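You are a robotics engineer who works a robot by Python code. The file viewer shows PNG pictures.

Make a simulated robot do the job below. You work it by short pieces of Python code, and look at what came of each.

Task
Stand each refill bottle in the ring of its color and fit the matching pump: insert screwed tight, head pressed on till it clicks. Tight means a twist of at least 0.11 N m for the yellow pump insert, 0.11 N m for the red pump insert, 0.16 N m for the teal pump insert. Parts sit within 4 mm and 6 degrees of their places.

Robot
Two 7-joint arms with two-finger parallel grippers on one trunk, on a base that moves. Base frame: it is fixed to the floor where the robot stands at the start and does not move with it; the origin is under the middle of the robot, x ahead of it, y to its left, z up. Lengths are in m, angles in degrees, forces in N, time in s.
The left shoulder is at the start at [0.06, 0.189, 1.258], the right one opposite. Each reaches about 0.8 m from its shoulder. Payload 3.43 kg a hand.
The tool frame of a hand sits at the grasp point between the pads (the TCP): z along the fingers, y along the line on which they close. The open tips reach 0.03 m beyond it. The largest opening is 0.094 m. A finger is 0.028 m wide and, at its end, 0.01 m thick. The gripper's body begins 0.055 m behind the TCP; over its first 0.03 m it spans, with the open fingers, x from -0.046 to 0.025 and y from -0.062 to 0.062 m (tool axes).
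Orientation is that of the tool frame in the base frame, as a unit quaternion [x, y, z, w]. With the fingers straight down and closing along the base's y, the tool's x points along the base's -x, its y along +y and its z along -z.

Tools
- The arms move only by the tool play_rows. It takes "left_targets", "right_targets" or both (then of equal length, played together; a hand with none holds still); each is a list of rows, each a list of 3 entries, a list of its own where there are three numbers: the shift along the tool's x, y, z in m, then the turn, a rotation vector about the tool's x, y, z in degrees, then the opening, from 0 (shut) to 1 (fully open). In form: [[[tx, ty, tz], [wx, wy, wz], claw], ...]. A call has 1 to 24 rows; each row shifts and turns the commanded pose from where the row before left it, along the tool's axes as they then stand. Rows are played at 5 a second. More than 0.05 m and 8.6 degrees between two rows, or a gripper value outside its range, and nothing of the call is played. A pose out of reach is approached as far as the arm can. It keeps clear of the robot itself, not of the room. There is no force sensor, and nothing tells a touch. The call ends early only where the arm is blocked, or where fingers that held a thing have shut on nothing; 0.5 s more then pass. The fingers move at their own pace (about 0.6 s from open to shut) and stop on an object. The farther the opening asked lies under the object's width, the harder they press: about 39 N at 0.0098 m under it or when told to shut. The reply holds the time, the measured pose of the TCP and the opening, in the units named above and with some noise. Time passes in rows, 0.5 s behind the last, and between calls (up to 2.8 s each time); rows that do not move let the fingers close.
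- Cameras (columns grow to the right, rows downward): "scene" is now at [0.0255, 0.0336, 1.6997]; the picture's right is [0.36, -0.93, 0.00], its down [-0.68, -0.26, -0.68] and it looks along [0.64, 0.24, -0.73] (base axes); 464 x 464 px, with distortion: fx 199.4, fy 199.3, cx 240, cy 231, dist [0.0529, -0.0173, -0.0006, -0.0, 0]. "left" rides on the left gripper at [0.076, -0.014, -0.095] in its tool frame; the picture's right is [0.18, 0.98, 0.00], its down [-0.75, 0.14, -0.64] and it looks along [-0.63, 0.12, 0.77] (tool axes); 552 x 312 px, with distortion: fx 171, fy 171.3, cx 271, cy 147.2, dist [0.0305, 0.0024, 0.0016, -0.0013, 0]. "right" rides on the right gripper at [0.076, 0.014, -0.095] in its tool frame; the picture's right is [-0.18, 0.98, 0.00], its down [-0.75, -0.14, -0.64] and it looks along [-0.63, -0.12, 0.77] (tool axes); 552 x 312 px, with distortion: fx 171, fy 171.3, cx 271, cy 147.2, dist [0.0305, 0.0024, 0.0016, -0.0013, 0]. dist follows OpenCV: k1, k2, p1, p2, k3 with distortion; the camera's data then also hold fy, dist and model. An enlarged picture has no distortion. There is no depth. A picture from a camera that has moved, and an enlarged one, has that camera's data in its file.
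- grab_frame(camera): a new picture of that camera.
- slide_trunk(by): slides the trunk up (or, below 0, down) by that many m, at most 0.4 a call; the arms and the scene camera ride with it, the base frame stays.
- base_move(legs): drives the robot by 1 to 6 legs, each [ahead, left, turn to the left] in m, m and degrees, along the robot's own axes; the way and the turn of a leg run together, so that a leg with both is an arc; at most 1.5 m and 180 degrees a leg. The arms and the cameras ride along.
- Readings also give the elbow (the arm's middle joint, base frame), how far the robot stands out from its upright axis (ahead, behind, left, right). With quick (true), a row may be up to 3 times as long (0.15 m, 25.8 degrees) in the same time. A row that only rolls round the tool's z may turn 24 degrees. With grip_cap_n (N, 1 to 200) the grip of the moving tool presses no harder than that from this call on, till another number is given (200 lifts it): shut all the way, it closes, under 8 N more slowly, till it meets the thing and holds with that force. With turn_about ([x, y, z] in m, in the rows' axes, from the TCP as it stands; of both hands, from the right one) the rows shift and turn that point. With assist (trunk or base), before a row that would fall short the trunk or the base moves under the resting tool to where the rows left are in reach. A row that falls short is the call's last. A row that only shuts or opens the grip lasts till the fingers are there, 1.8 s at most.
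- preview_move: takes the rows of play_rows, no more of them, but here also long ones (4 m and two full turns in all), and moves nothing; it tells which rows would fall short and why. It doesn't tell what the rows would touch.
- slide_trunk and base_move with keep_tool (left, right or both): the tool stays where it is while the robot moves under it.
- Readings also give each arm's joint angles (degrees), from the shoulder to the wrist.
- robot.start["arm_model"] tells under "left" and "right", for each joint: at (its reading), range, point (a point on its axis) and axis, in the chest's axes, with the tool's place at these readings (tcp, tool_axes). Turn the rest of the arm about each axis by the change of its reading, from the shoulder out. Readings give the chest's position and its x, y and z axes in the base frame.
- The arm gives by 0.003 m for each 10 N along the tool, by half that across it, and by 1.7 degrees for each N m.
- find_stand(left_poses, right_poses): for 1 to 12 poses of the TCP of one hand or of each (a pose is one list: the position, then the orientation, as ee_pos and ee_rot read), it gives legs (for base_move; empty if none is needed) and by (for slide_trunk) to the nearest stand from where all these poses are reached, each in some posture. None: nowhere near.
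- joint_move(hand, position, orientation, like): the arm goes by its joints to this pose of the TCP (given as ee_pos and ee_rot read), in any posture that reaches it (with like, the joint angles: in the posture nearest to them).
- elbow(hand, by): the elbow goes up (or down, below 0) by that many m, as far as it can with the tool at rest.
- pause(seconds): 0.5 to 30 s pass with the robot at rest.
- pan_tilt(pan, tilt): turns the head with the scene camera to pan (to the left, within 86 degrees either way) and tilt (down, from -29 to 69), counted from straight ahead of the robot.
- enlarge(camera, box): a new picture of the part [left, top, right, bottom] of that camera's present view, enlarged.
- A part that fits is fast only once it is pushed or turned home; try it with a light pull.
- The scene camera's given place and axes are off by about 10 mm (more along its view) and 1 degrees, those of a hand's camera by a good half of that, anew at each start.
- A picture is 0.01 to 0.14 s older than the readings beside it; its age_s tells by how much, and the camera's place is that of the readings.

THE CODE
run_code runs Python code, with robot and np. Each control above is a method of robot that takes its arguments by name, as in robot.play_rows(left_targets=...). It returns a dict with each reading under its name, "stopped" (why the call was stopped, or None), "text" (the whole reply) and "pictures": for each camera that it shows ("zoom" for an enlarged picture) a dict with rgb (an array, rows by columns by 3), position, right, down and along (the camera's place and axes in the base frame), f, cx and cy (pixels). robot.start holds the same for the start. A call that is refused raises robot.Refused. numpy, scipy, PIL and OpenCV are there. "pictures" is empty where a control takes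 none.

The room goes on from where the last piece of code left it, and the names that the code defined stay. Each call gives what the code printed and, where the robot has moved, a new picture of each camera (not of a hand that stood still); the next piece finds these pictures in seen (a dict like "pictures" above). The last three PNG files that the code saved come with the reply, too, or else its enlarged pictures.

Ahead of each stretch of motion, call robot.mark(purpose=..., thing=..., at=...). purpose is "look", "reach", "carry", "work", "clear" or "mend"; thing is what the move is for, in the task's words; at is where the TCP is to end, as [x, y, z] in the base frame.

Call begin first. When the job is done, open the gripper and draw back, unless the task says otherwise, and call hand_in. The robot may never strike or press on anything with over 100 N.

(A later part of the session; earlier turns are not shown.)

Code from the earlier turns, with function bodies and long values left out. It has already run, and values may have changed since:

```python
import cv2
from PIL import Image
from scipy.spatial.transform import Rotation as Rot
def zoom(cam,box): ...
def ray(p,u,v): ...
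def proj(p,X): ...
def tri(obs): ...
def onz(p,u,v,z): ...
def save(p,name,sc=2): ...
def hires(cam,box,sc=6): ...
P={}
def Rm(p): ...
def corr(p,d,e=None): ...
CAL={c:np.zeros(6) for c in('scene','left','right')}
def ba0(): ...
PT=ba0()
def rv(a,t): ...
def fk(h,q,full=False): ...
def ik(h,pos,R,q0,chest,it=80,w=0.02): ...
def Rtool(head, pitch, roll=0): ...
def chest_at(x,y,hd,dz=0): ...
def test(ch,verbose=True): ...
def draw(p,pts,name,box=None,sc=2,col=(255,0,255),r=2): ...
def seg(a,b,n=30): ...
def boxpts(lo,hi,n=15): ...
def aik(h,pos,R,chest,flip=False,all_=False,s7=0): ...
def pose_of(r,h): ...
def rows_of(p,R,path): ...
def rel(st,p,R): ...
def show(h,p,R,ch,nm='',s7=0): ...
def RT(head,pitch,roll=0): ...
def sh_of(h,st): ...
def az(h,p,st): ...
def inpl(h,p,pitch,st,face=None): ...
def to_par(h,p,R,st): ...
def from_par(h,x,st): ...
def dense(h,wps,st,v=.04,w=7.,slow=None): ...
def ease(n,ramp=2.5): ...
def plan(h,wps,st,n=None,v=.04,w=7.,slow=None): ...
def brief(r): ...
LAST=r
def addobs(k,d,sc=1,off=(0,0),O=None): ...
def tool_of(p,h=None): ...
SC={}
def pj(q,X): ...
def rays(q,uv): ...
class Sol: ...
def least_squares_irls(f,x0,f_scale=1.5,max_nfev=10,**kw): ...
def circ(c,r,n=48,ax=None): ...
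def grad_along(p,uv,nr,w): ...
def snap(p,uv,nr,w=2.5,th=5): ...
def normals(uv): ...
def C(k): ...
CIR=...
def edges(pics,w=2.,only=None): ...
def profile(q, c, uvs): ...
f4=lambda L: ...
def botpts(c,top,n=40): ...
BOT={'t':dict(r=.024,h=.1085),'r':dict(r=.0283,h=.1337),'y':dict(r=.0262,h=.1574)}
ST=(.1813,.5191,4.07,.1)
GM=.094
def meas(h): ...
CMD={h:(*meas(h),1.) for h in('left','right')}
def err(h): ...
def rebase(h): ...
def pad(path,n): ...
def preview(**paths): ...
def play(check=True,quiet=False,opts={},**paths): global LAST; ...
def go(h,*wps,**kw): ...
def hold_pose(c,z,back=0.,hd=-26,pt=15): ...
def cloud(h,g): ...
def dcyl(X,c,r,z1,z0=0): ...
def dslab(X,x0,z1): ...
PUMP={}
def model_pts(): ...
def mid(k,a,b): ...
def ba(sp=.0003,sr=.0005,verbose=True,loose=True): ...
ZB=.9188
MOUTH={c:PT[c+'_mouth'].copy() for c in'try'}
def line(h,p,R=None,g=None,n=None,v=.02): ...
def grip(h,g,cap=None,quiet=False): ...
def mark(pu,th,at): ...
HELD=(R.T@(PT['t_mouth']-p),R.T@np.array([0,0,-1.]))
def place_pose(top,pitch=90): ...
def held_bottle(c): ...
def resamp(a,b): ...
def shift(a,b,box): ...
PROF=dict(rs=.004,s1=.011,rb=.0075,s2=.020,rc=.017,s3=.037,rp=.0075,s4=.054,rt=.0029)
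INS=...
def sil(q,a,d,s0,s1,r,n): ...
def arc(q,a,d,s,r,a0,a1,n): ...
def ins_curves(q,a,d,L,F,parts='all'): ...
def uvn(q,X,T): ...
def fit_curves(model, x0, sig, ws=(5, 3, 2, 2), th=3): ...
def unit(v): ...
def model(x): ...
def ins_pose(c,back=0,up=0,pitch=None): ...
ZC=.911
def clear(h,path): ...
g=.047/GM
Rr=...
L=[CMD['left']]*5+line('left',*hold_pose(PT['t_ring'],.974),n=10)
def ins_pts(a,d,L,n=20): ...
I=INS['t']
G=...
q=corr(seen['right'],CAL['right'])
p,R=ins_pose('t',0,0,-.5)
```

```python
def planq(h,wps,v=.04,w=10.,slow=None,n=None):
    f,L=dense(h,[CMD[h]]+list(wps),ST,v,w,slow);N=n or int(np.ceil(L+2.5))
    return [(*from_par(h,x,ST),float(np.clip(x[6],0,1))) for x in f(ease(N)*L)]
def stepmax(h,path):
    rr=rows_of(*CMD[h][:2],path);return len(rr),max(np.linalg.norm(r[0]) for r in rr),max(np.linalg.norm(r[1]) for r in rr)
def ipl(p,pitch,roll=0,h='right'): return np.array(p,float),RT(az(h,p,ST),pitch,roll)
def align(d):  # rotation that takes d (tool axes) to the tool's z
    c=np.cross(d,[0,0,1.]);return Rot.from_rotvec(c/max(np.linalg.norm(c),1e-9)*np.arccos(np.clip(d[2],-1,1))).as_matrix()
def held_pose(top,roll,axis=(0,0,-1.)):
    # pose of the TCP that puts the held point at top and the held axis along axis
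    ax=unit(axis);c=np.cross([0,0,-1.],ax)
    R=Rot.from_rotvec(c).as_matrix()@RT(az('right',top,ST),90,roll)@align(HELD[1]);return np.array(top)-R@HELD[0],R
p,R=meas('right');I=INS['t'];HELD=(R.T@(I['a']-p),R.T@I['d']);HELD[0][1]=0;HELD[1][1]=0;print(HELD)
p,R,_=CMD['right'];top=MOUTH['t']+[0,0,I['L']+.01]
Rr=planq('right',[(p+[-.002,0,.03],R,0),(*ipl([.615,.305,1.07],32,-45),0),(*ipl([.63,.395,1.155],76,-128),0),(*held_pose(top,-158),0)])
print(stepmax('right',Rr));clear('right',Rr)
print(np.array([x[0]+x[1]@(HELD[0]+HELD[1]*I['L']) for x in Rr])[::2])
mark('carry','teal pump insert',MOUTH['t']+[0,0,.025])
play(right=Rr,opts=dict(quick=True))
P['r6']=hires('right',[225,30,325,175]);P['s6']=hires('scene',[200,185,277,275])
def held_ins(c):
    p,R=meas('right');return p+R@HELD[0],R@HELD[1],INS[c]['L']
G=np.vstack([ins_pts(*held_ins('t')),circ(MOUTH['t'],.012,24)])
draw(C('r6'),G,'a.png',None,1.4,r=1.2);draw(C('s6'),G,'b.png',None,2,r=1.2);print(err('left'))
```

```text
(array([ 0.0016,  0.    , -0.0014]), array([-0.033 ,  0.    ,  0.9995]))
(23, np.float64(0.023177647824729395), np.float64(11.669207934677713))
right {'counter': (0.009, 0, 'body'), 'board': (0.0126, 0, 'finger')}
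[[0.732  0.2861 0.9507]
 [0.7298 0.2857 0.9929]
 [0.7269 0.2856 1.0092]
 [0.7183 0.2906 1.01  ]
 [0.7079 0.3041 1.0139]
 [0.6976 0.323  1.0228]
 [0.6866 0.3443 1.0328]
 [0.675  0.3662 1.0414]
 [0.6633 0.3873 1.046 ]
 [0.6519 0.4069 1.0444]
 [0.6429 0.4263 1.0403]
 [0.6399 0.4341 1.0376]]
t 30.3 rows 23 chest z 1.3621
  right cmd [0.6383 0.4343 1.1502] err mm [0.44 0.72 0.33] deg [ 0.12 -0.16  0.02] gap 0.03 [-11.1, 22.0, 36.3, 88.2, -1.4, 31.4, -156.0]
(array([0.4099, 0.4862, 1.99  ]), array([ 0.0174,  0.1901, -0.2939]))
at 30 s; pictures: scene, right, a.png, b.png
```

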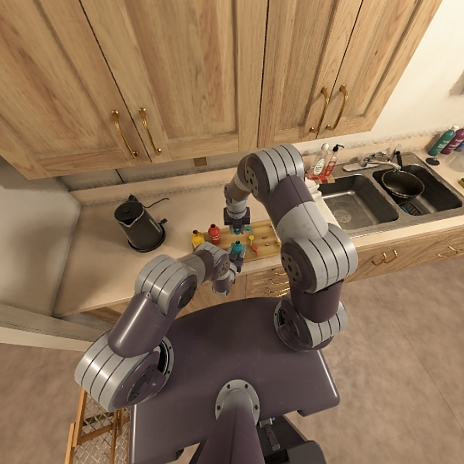

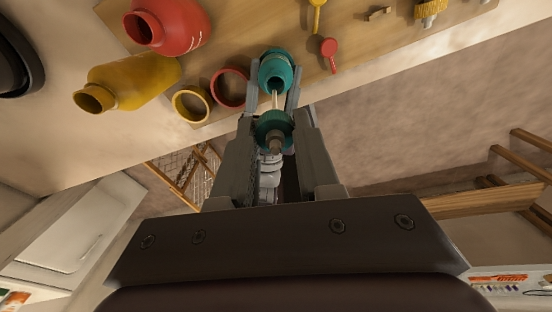

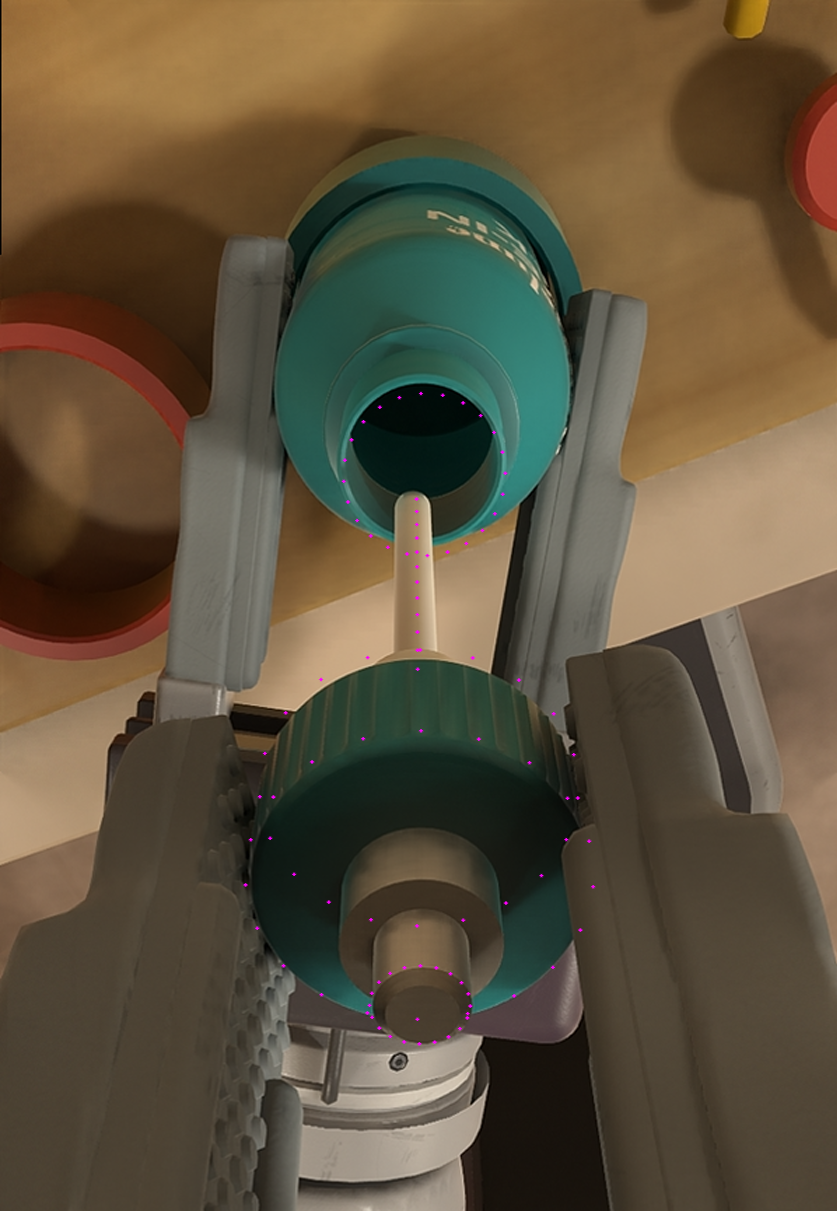

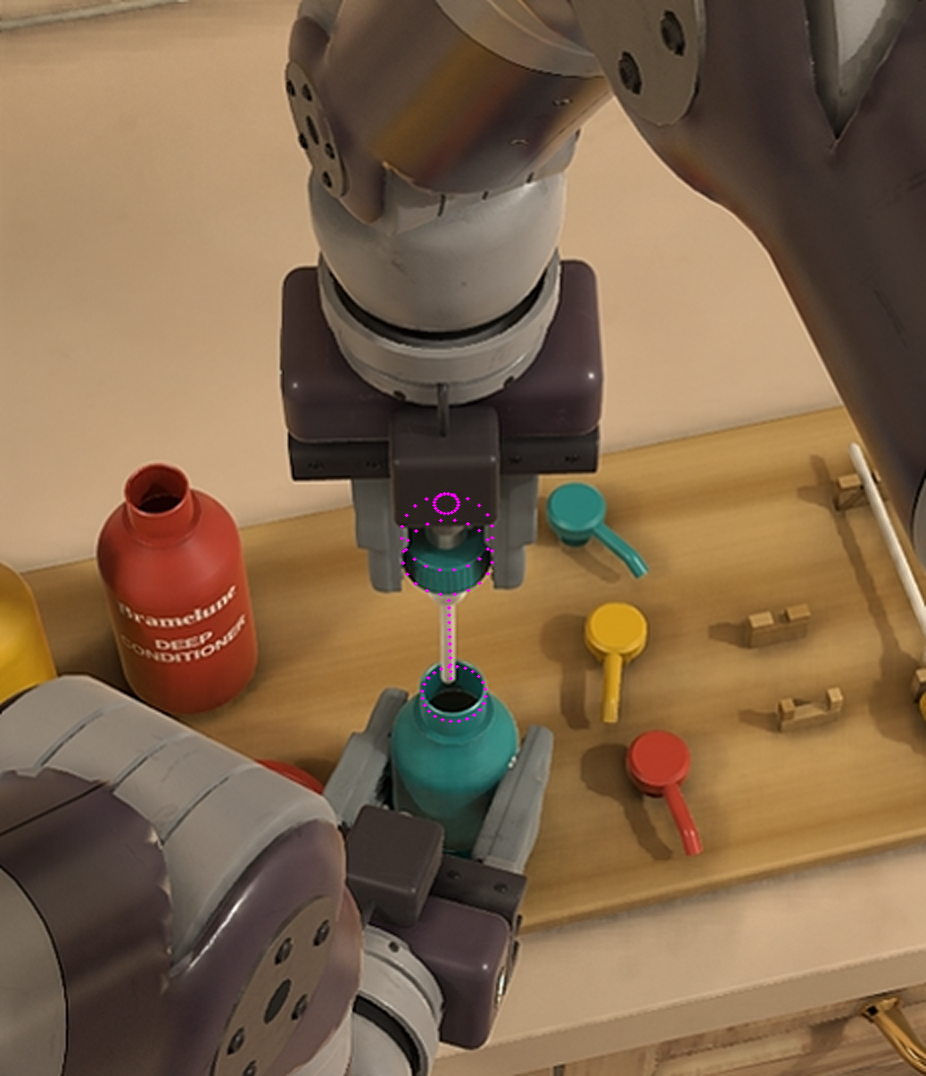

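```python
def fullc(c,r,n=24,ax=(0,0,1.)):
    X=circ(c,r,n,ax);return X,np.cross(unit(ax),X-c)/r
def cat(L): return np.vstack([x[0] for x in L]),np.vstack([x[1] for x in L])
def fit_mouth(c,keys,m0,ws=(4,2.5,2,1.5)):
    Q=[C(k) for k in keys];dn=np.array([0,0,-1.])
    def model(x):
        o=[]
        for q in Q:
            L=[arc(q,x[:3],dn,.0003,.012,100,260,14),arc(q,x[:3],dn,0,x[3],-80,80,14),arc(q,x[:3],dn,x[4],.0146,-75,75,10)]
            o.append((q,*cat(L)))
        return o
    x,sd=fit_curves(model,np.r_[m0,.0108,.0172],np.array([.003,.003,.003,.0005,.001]),ws)
    print('mouth',x,'sd',sd*1000,'off ring',(x[:2]-PT[c+'_ring'][:2])*1000,'dz',(x[2]-PT[c+'_mouth'][2])*1000);return x[:3],model(x)
m0=tri([(C('r6'),422/1.4,461/1.4),(C('s6'),453.5/2,688/2)]);print(m0)
m,M1=fit_mouth('t',['r6','s6'],m0[0])
def held_curves(q,a,d,L,F):
    return cat([arc(q,a,d,0,F['rs']-.001,-180,150,12),arc(q,a,d,F['s1'],F['rs'],-70,70,7),arc(q,a,d,F['s1'],F['rb'],-110,110,11),arc(q,a,d,F['s2'],F['rb'],-75,75,9),
        arc(q,a,d,F['s3'],F['rc'],-55,55,11),arc(q,a,d,F['s2']+.0008,F['rc']-.0003,115,150,4),arc(q,a,d,F['s2']+.0008,F['rc']-.0003,210,245,4),sil(q,a,d,.067,L-.004,F['rt'],12),sil(q,a,d,.002,.007,F['rs'],3)])
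def fit_held(c,kr,ks=None,freeprof=False):
    global HELD
    p,R=tool_of(P[kr]);q=C(kr);q2=C(ks) if ks else None;L=INS[c]['L'];kk=['s1','s2','s3','rc']
    def model(x):
        F=dict(PROF);F.update(zip(kk,x[5:]));a=p+R@x[:3];d=R@unit([*x[3:5],1]);o=[(q,*held_curves(q,a,d,L,F))]
        o.append((q,*arc(q,a,d,L-.002,F['rt']-.0002,-20,20,3)))
        if q2: o.append((q2,*cat([sil(q2,a,d,.067,L-.004,F['rt'],8),arc(q2,a,d,F['s3'],F['rc'],-55,55,9)])))
        return o
    x,sd=fit_curves(model,np.r_[HELD[0],HELD[1][:2],[PROF[k] for k in kk]],np.r_[.001,.001,.001,.02,.02,[.0005 if freeprof else 1e-5]*4],(12,8,4,3,2))
    print('held',x,'sd',sd*1000);HELD=(x[:3],unit([*x[3:5],1]))
    if freeprof: PROF.update(zip(kk,x[5:]))
    return model(x)
PROF['rc']=.015
M2=fit_held('t','r6','s6',True)
draw(C('r6'),np.vstack([M1[0][1],M2[0][1],M2[1][1]]),'a.png',[150,200,450,780],2.2,r=1.5);
```

```text
(array([0.6421, 0.4336, 1.0274]), array([0., 0.]))
fit n 74 median px 0.45
mouth [0.6423 0.4338 1.0277 0.011  0.0171] sd [0.0854 0.0609 0.283  0.0769 0.4492] off ring [ 2.3929 -0.2929] dz 0.0059590759886596345
fit n 123 median px 0.24
held [ 0.001   0.0001 -0.0019 -0.0295 -0.0063  0.009   0.0168  0.0319  0.0154] sd [0.1526 0.0358 0.186  1.4098 0.5899 0.0999 0.1244 0.2185 0.0885]
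at 30 s; pictures: a.png
```

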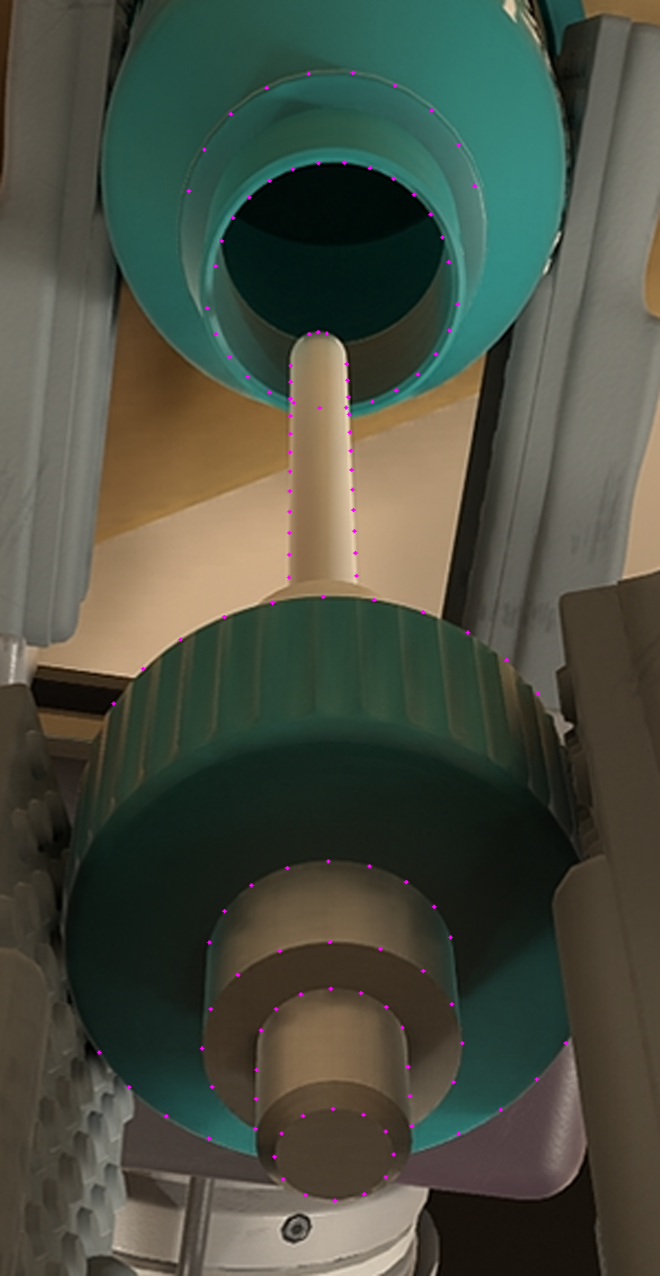

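```python
MOUTH['t']=m.copy()
OFF=np.array([.0003,.0005,.0003])
p,R=held_pose(m+[0,0,.032+.003]-OFF,-158)
play(right=line('right',p,R,v=.016))
def check_ins(c,tag):
    P['r'+tag]=hires('right',[228,60,320,175]);P['s'+tag]=hires('scene',SBOX[c])
    mm,M1=fit_mouth(c,['r'+tag],MOUTH[c],(3,2)) if False else (MOUTH[c],None)
    a,d,L=held_ins(c);print('collar bottom - mouth mm',(a+.032*d-MOUTH[c])*1000,'axis',d,'left err',np.round(err('left')[0],2),np.round(err('left')[1],2))
    G=np.vstack([circ(a+.032*d,.0154,30,d),circ(MOUTH[c]-[0,0,.0171],.0146,30)])
    draw(C('r'+tag),G,'a.png',None,1.5,r=1.2);u,v=pj(C('s'+tag),MOUTH[c])[0];draw(C('s'+tag),G,'b.png',[u-80,v-90,u+80,v+70],5,r=1.2)
SBOX={'t':[200,200,277,277]}
check_ins('t','7')
```

```text
t 32.0 rows 7 chest z 1.3622
  right cmd [0.641  0.4335 1.0604] err mm [-0.43 -0.87 -0.25] deg [-0.05  0.22  0.22] gap 0.03 [-11.0, 35.3, 39.6, 80.9, -2.7, 22.9, -154.9]
collar bottom - mouth mm [-0.8448 -1.386   2.4507] axis [-0.0038 -0.0008 -1.    ] left err [0.34 0.49 2.02] [ 0.04  0.22 -0.28]
at 32 s; pictures: scene, right, a.png, b.png
```

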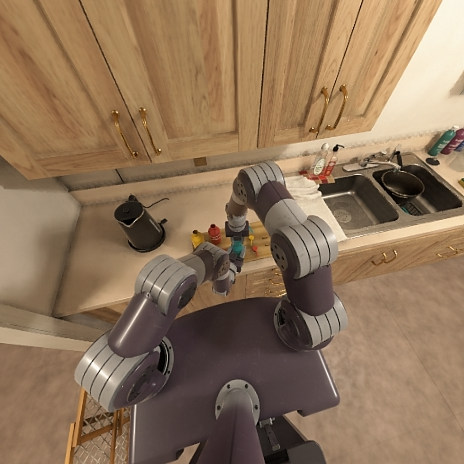

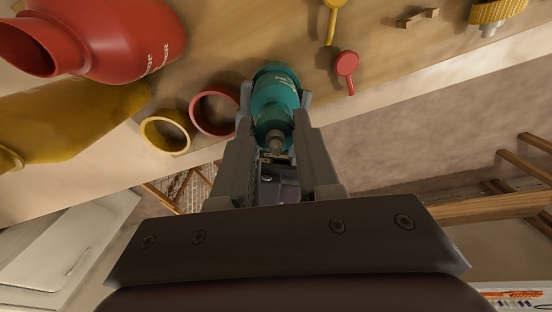

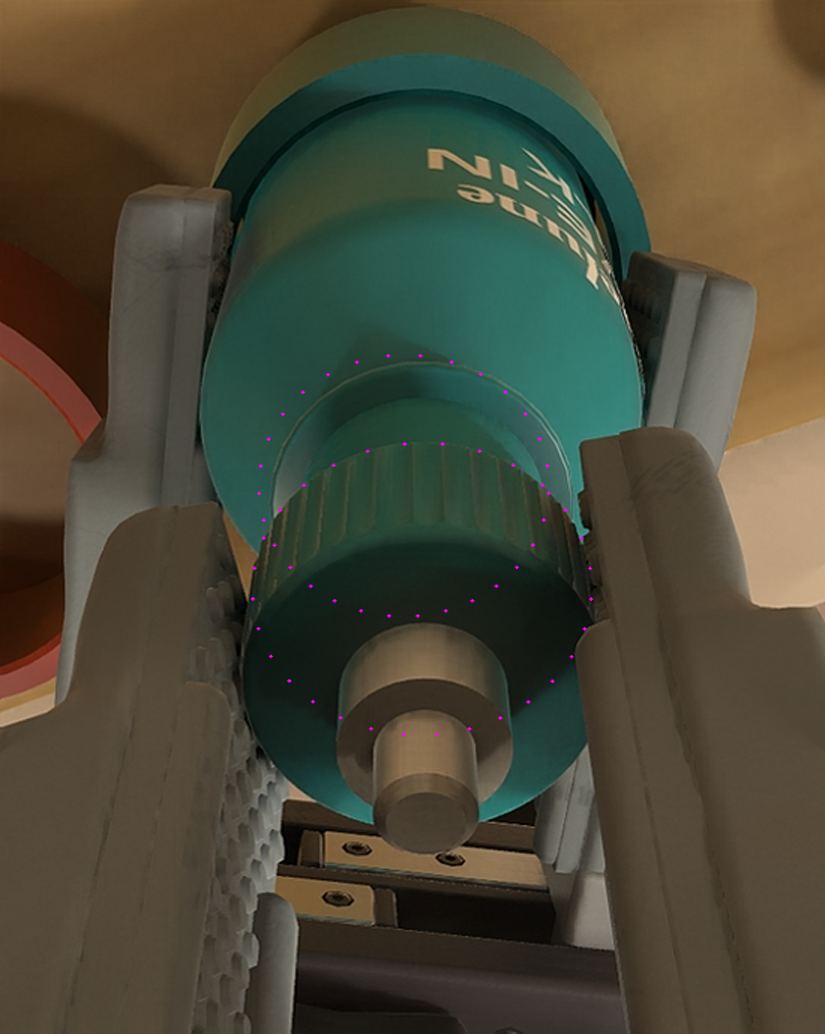

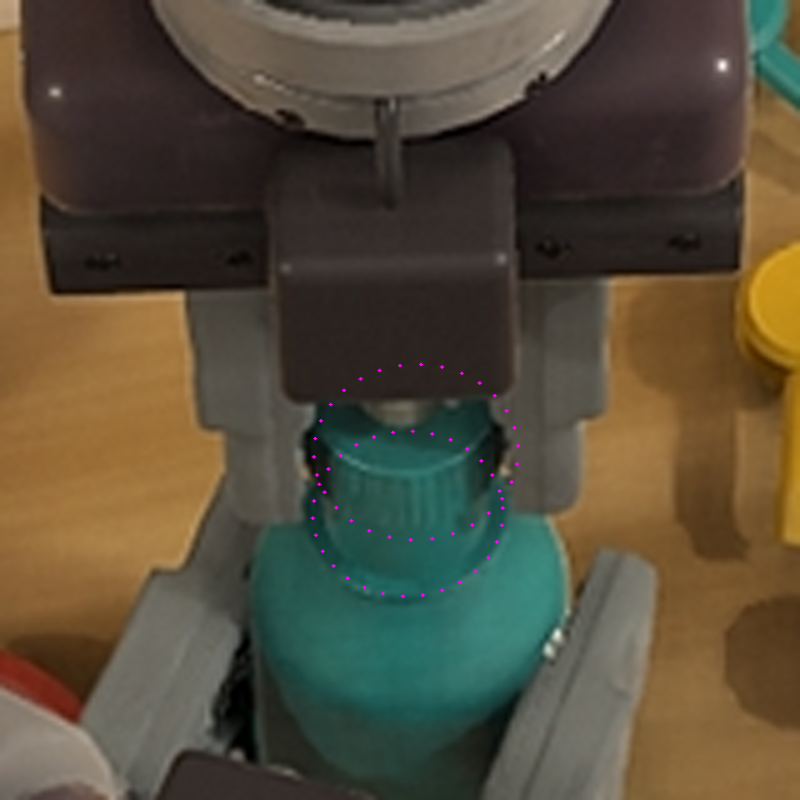

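```python
def flange_off(c,k,ws=(10,6,3,2)):
    q=C(k);dn=np.array([0,0,-1.]);m=MOUTH[c]
    model=lambda x:[(q,*arc(q,m+[x[0],x[1],0],dn,.0171,.0146,-70,70,29))]
    x,sd=fit_curves(model,np.zeros(2),np.array([.003,.003]),ws);return np.r_[x,0]
def self_loc(k,names,ws=(8,5,3,2),rot=True):
    q0=corr(P[k],CAL[P[k]['cam']]);L=cat([fullc(PT[n],SC[rn],48) for n,rn in CIR if n in names])
    model=lambda x:[(corr(q0,np.zeros(6),x),*L)]
    x,sd=fit_curves(model,np.zeros(6),np.r_[[.001]*3,[.002 if rot else 1e-6]*3],ws);print(k,'cam err mm',np.round(x[:3]*1000,2),'deg',np.round(np.degrees(x[3:]),2));return x
o=flange_off('t','r7');a,d,L=held_ins('t');print(o*1000,'collar-neck',(a+.032*d-MOUTH['t']-o)*1000)
P['r7w']=hires('right',[0,0,400,170],4);self_loc('r7w',['t_ring','r_ring','y_ring','r_head','y_head','r_mouth'])
for k in('s1','s2','s4','s5','s6','s7'): print(P[k]['position'],P[k]['along']);self_loc(k,['t_head','r_head','y_head','r_mouth'],(3,2),False)
print(seen['right']['age_s'],LAST['right_ee_pos'],meas('right')[0])
```

```text
fit n 30 median px 0.71
[-1.2369 -1.3888  0.    ] collar-neck [0.3921 0.0028 2.4507]
fit n 216 median px 0.46
r7w cam err mm [ 0.72 -0.1   0.8 ] deg [ 0.31 -0.43 -0.04]
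[0.1989 0.5018 1.7859] [ 0.55   -0.0969 -0.8295]
fit n 179 median px 0.19
s1 cam err mm [ 0.44  0.05 -0.74] deg [-0. -0.  0.]
[0.201  0.4997 1.7859] [ 0.5489 -0.096  -0.8303]
fit n 188 median px 0.19
s2 cam err mm [ 0.07 -0.06 -0.15] deg [-0. -0.  0.]
[0.2003 0.4981 1.7829] [ 0.5493 -0.0953 -0.8302]
fit n 141 median px 0.22
s4 cam err mm [ 0.14  0.08 -0.12] deg [ 0.  0. -0.]
[0.1998 0.4981 1.783 ] [ 0.5495 -0.0953 -0.83  ]
fit n 142 median px 0.18
s5 cam err mm [ 0.22 -0.01 -0.27] deg [ 0.  0. -0.]
[0.2003 0.4991 1.7901] [ 0.5493 -0.0957 -0.8301]
fit n 191 median px 0.22
s6 cam err mm [ 0.34 -0.14 -0.65] deg [-0. -0.  0.]
[0.2007 0.4992 1.7901] [ 0.5491 -0.0958 -0.8303]
fit n 157 median px 0.26
s7 cam err mm [ 0.88  0.   -1.15] deg [-0. -0.  0.]
0.034 [0.6414, 0.4343, 1.0606] [0.6406 0.4326 1.0602]
at 32 s; pictures: 269_zoom.png, 270_zoom.png, 271_zoom.png
```

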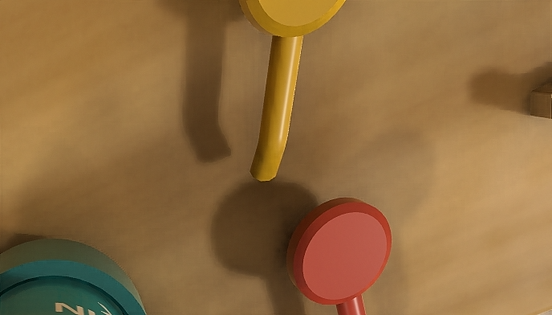

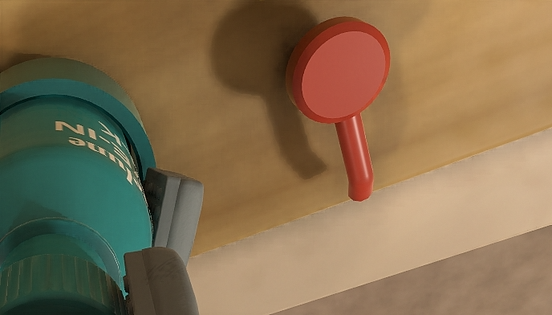

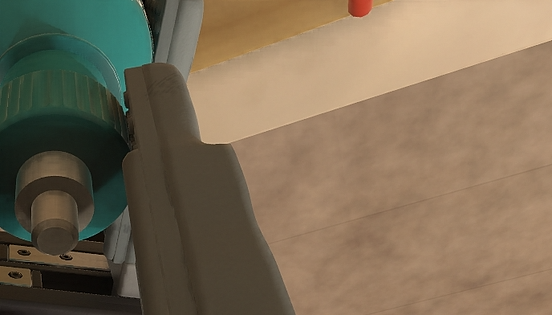

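```python
def status(c,tag=None,pic=True):
    a,d,L=held_ins(c);e=err('right');el=err('left')
    cd=CMD['right'][0]+CMD['right'][1]@(HELD[0]+.032*HELD[1])
    print('t %.1f depth cmd %.2f meas %.2f | R err'%(LAST['time_s'],(MOUTH[c][2]-cd[2])*1000,(MOUTH[c][2]-(a+.032*d)[2])*1000),np.round(e[0],2),np.round(e[1],2),'| L err',np.round(el[0],2),np.round(el[1],3),'j7',LAST['right_joint angles'][6],'gap',LAST['right_finger_gap'])
    if tag:
        P['r'+tag]=hires('right',[228,60,320,175]);P['s'+tag]=hires('scene',SBOX[c]);P['l'+tag]=hires('left',[222,95,314,195])
        if pic:
            u,v=pj(C('s'+tag),MOUTH[c])[0].astype(int)
            ims=[P['r'+tag]['rgb'],P['s'+tag]['rgb'][max(v-90,0):v+70,max(u-70,0):u+70],P['l'+tag]['rgb'][::-1,::-1]]
            Image.fromarray(np.hstack([cv2.resize(i,(int(i.shape[1]*640/i.shape[0]),640),interpolation=cv2.INTER_CUBIC) for i in ims])).save('a.png')
status('t','7')
p,R,_=CMD['right']
play(right=line('right',p+[0,0,-.0095],n=4),quiet=True);status('t','8')
```

```text
t 32.0 depth cmd -2.70 meas -2.45 | R err [-0.43 -0.87 -0.25] [-0.05  0.22  0.22] | L err [0.34 0.49 2.02] [ 0.037  0.219 -0.281] j7 -154.9 gap 0.03
t 33.3 depth cmd 6.80 meas 6.95 | R err [ 0.78  0.21 -0.14] [0.03 0.43 0.27] | L err [0.47 0.34 2.31] [ 0.124  0.248 -0.272] j7 -155.4 gap 0.03
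at 33 s; pictures: scene, right, a.png
```

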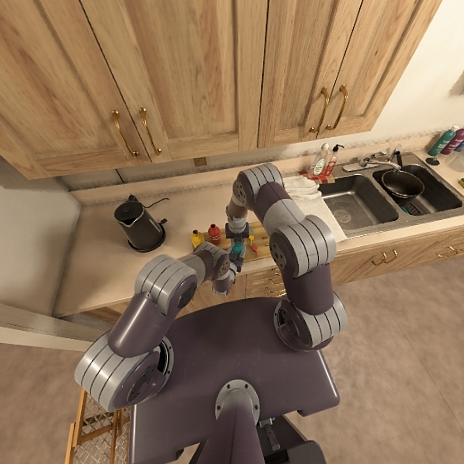

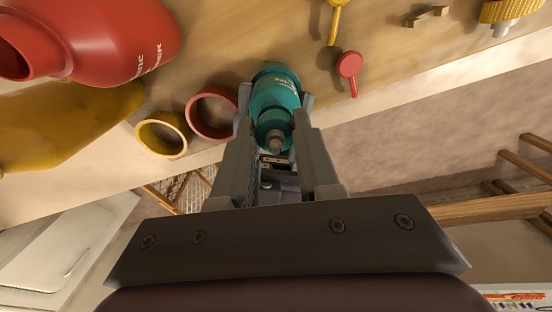

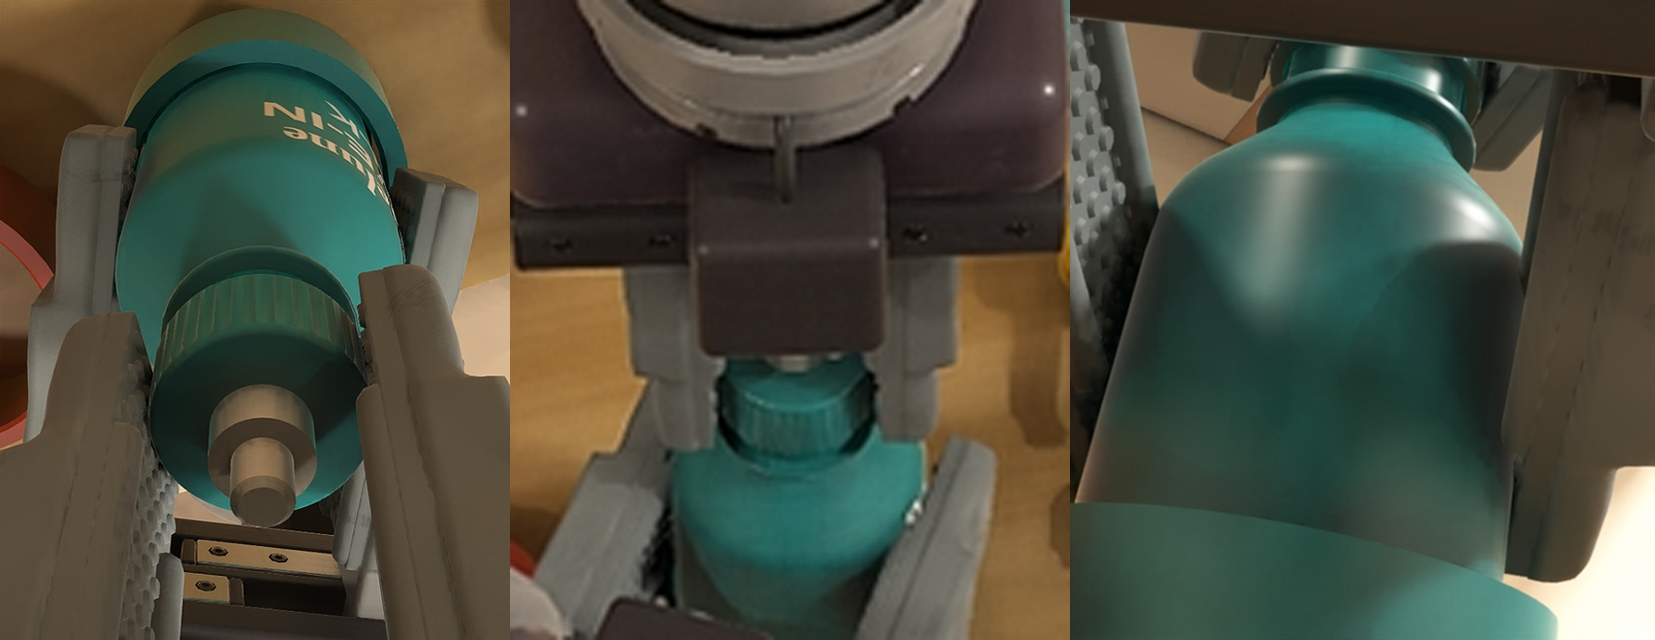

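```python
def slip(k0,k1):
    q=corr(P[k1],CAL['right']);p,R=tool_of(P[k1]);u,v=pj(q,p+R@(HELD[0]+.005*HELD[1]))[0].astype(int)
    try: return np.round(shift(P[k0],P[k1],[u-55,v-60,u+55,v+60]),2)
    except Exception as e: return None
print('slip px',slip('r7','r8'))
p,R,_=CMD['right']
play(right=line('right',p+[0,0,-.003],n=2),quiet=True);status('t','9');print('slip px',slip('r8','r9'))
```

```text
slip px [-0.06 -2.  ]
t 33.7 depth cmd 9.80 meas 8.11 | R err [0.4  0.86 1.69] [-0.13  0.27  0.16] | L err [0.44 0.56 1.89] [-0.041  0.211 -0.282] j7 -154.8 gap 0.03
slip px [0.02 0.05]
at 34 s; pictures: scene, a.png
```

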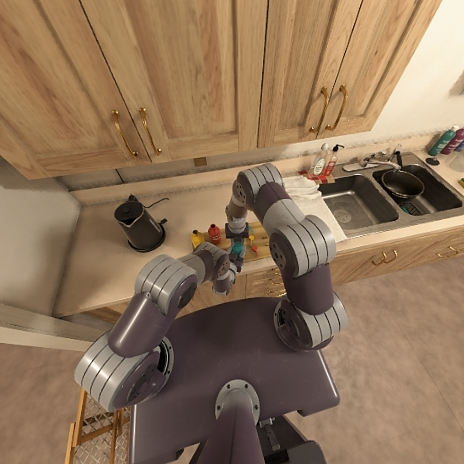

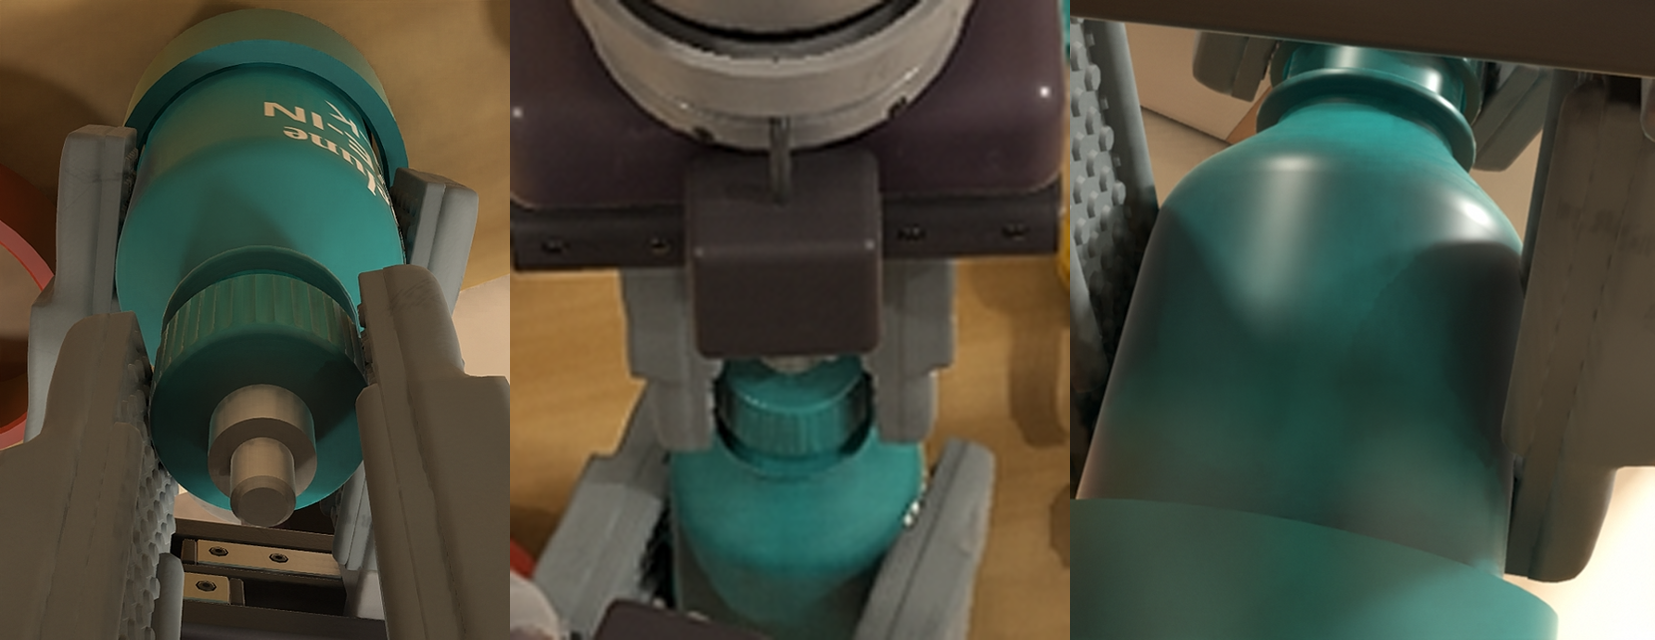

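```python
def screw(ang,dz,rate=15,g=None,ramp=1.5):
    p,R,g0=CMD['right'];g=g0 if g is None else g;c0=p+R@(HELD[0]+.0245*HELD[1]);n=max(2,int(np.ceil(abs(ang)/rate+ramp)));o=[]
    for s in ease(n,ramp):
        Z=rv([0,0,-1],ang*s);o.append((c0+Z@(p-c0)-[0,0,dz*s],Z@R,g))
    return o
mark('work','teal pump insert',CMD['right'][0]-[0,0,.004])
print(preview(right=screw(320,.003)))
play(right=screw(120,.0006),quiet=True,opts=dict(quick=True,grip_cap_n=13));status('t','10');print('slip px',slip('r9','r10'),LAST['right_joint angles'])
```

```text
every row is in reach
t 36.1 depth cmd 10.40 meas 8.74 | R err [0.35 0.71 1.65] [-0.3   0.4   0.22] | L err [0.56 0.5  0.86] [ 0.048  0.037 -0.328] j7 -35.5 gap 0.03
slip px [1.23 3.99] [-11.0, 38.6, 39.8, 76.2, -2.1, 27.3, -35.5]
at 36 s; pictures: scene, right, a.png
```

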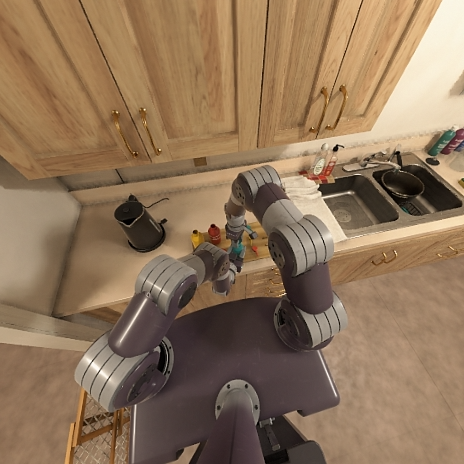

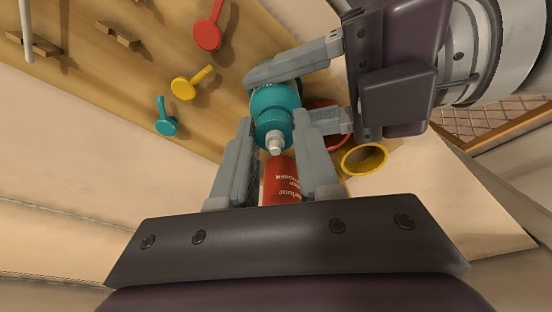

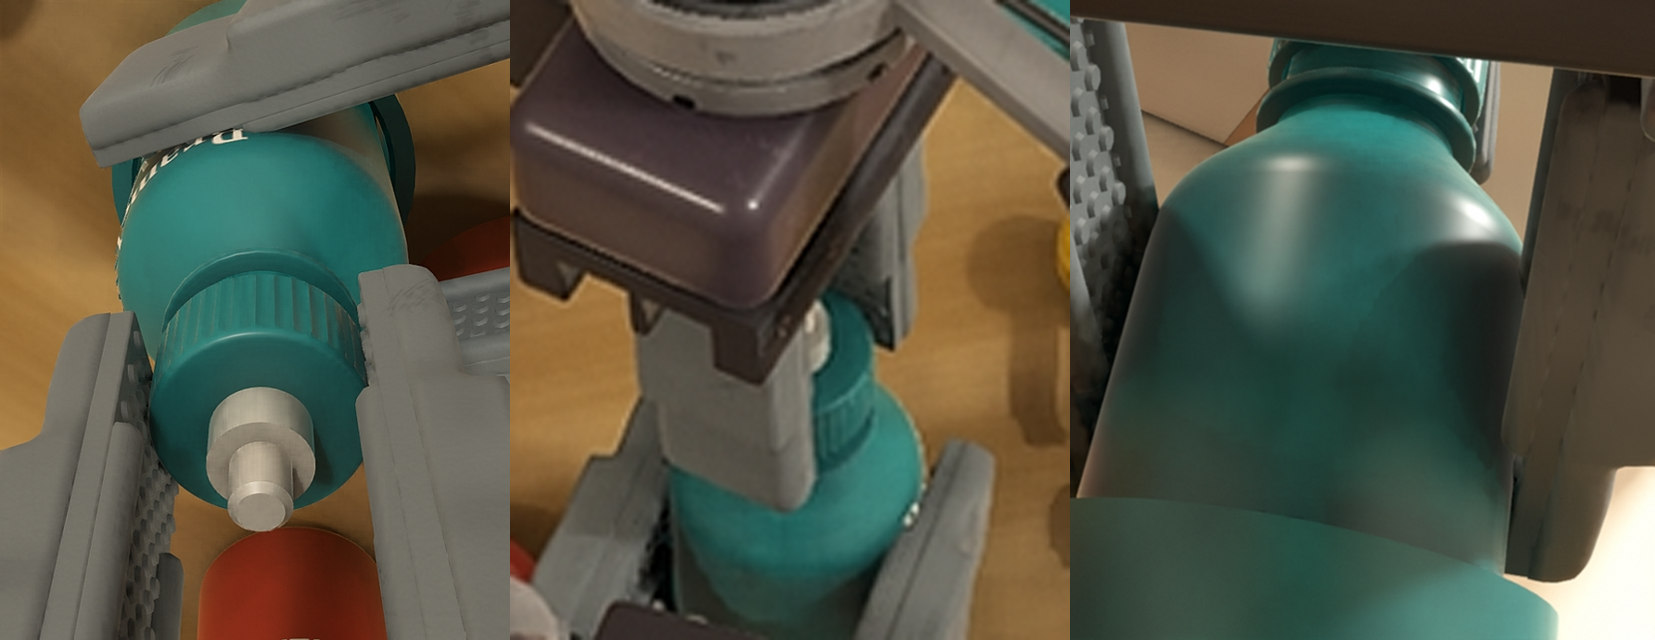

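```python
play(right=screw(198,.0014),quiet=True,opts=dict(quick=True));status('t','11');print('slip px',slip('r10','r11'),LAST['right_joint angles'])
def strip(keys,box,sc,name,flip=False):
    l,t,r,b=box;ims=[cv2.resize(P[k]['rgb'][t:b,l:r],None,fx=sc,fy=sc,interpolation=cv2.INTER_CUBIC) for k in keys]
    if flip: ims=[i[::-1,::-1] for i in ims]
    Image.fromarray((255*(np.vstack(ims)/255)**.7).astype(np.uint8)).save(name)
strip(['l9','l10','l11'],[130,420,400,580],2.5,'b.png',True);strip(['r9','r10','r11'],[150,255,410,420],2.5,'c.png')
```

```text
t 39.4 depth cmd 11.80 meas 11.30 | R err [0.65 0.39 0.5 ] [-0.09  0.38  0.22] | L err [0.49 0.09 0.67] [-0.064  0.119 -0.383] j7 159.5 gap 0.03
slip px None [-10.3, 38.3, 38.2, 81.2, 0.5, 20.9, 159.5]
at 39 s; pictures: scene, right, a.png, b.png, c.png
```

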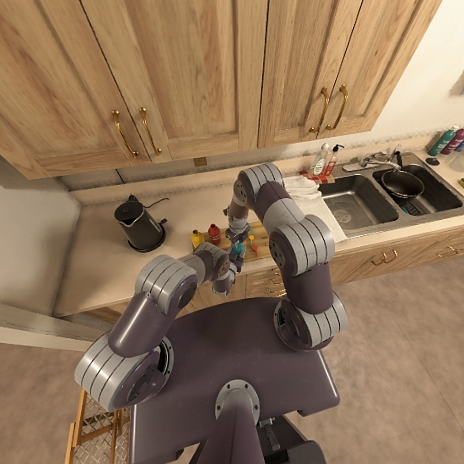

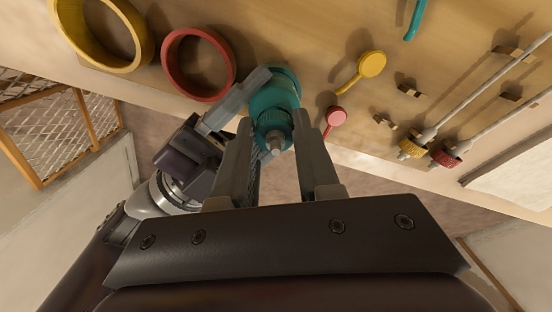

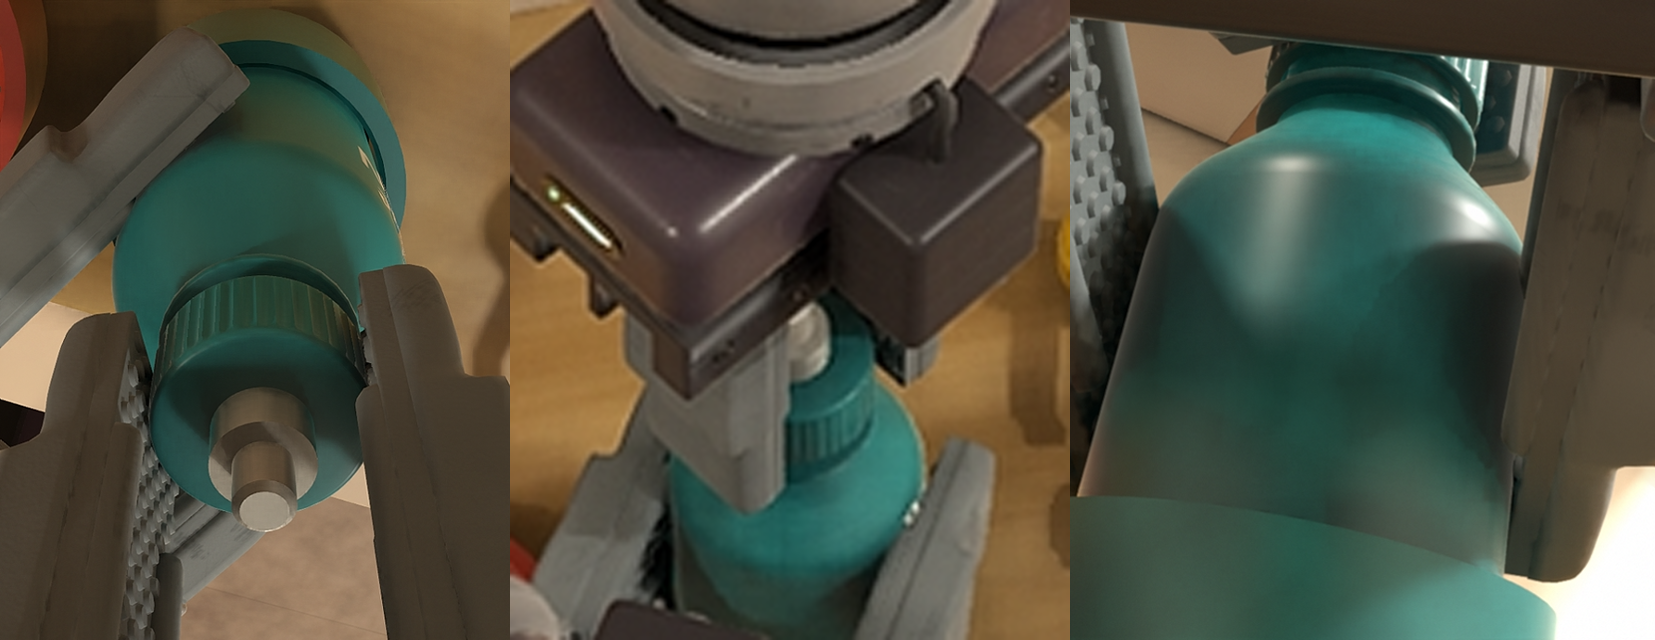

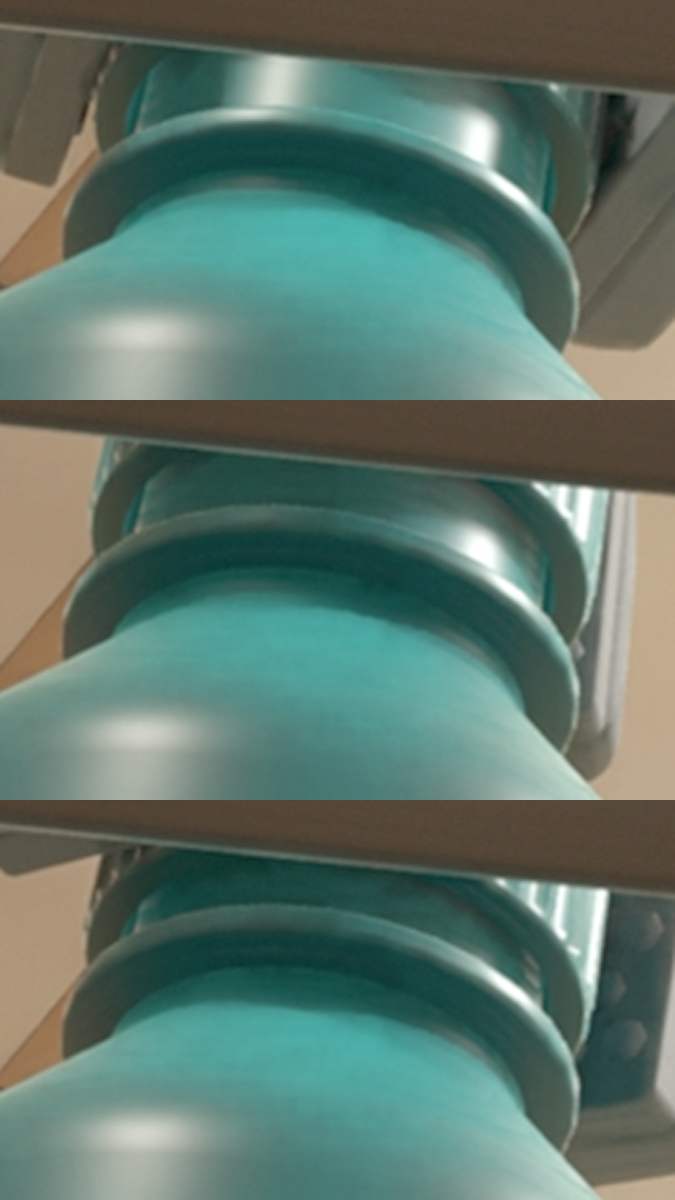

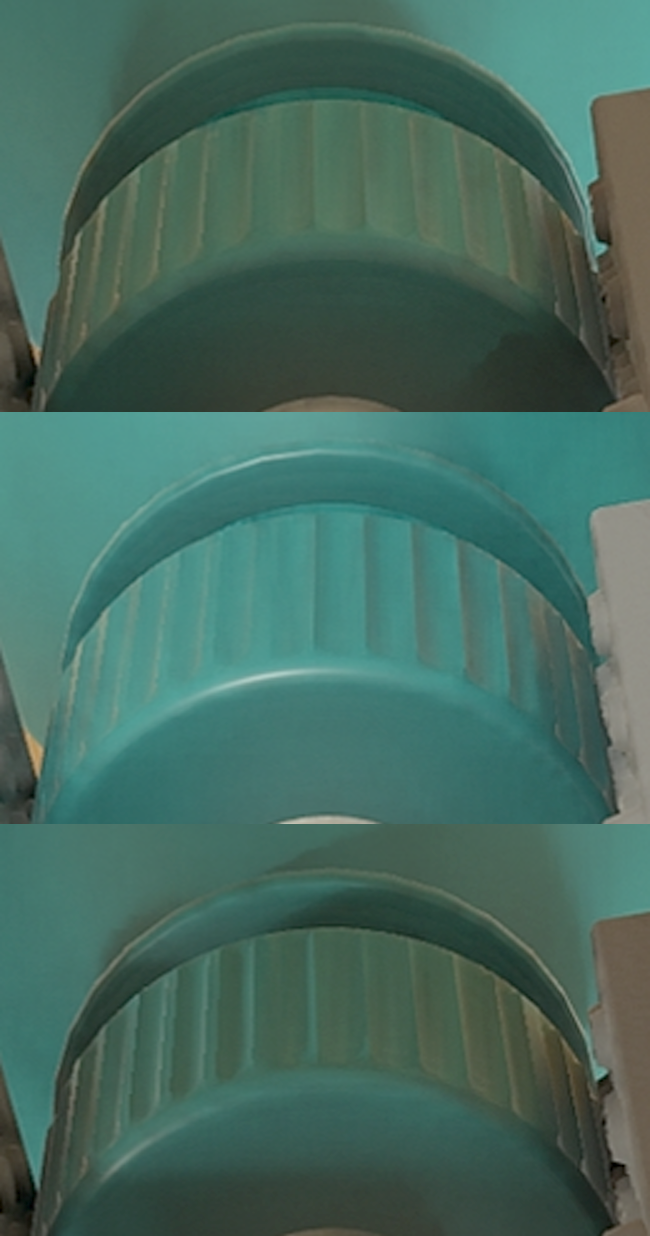

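```python
def rewind(roll0,roll1,lift=0.):
    global HELD
    p,R,_=CMD['right'];cc=p+R@(HELD[0]+.0245*HELD[1])+[0,0,lift];g=.042/GM
    grip('right',g,quiet=True)
    H0=HELD;n=int(np.ceil(abs(roll1-roll0)/23+1.5));o=[]
    for s in ease(n,1.5):
        HELD=(H0[0]*[1-s,1-s,1],unit(H0[1]*[1-s,1-s,1]));o.append((*held_pose(cc+[0,0,.0245],roll0+s*(roll1-roll0)),g))
    play(right=o,quiet=True,opts=dict(quick=True))
rewind(160,-140,.0003);status('t','12',False)
grip('right',0,13,quiet=True);status('t','13',False)
play(right=screw(150,.0013),quiet=True,opts=dict(quick=True));status('t','14')
strip(['l12','l13','l14'],[130,420,400,580],2.5,'b.png',True);strip(['r12','r13','r14'],[150,255,410,420],2.5,'c.png')
```

```text
t 43.3 depth cmd 11.50 meas 11.70 | R err [-0.35  0.75 -0.2 ] [0.24 0.22 0.31] | L err [-0.11  0.32 -0.4 ] [ 0.181  0.183 -0.309] j7 -140.7 gap 0.0422
t 44.6 depth cmd 11.50 meas 10.85 | R err [1.34 0.73 0.64] [-0.18  0.29  0.05] | L err [0.6  0.95 0.51] [-0.021  0.245 -0.226] j7 -139.1 gap 0.03
t 47.4 depth cmd 12.80 meas 13.47 | R err [-1.49  0.7  -0.67] [-0.02  0.33 -0.11] | L err [-0.82  0.6   0.94] [ 0.334  0.162 -0.3  ] j7 10.4 gap 0.03
at 47 s; pictures: scene, right, a.png, b.png, c.png
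```

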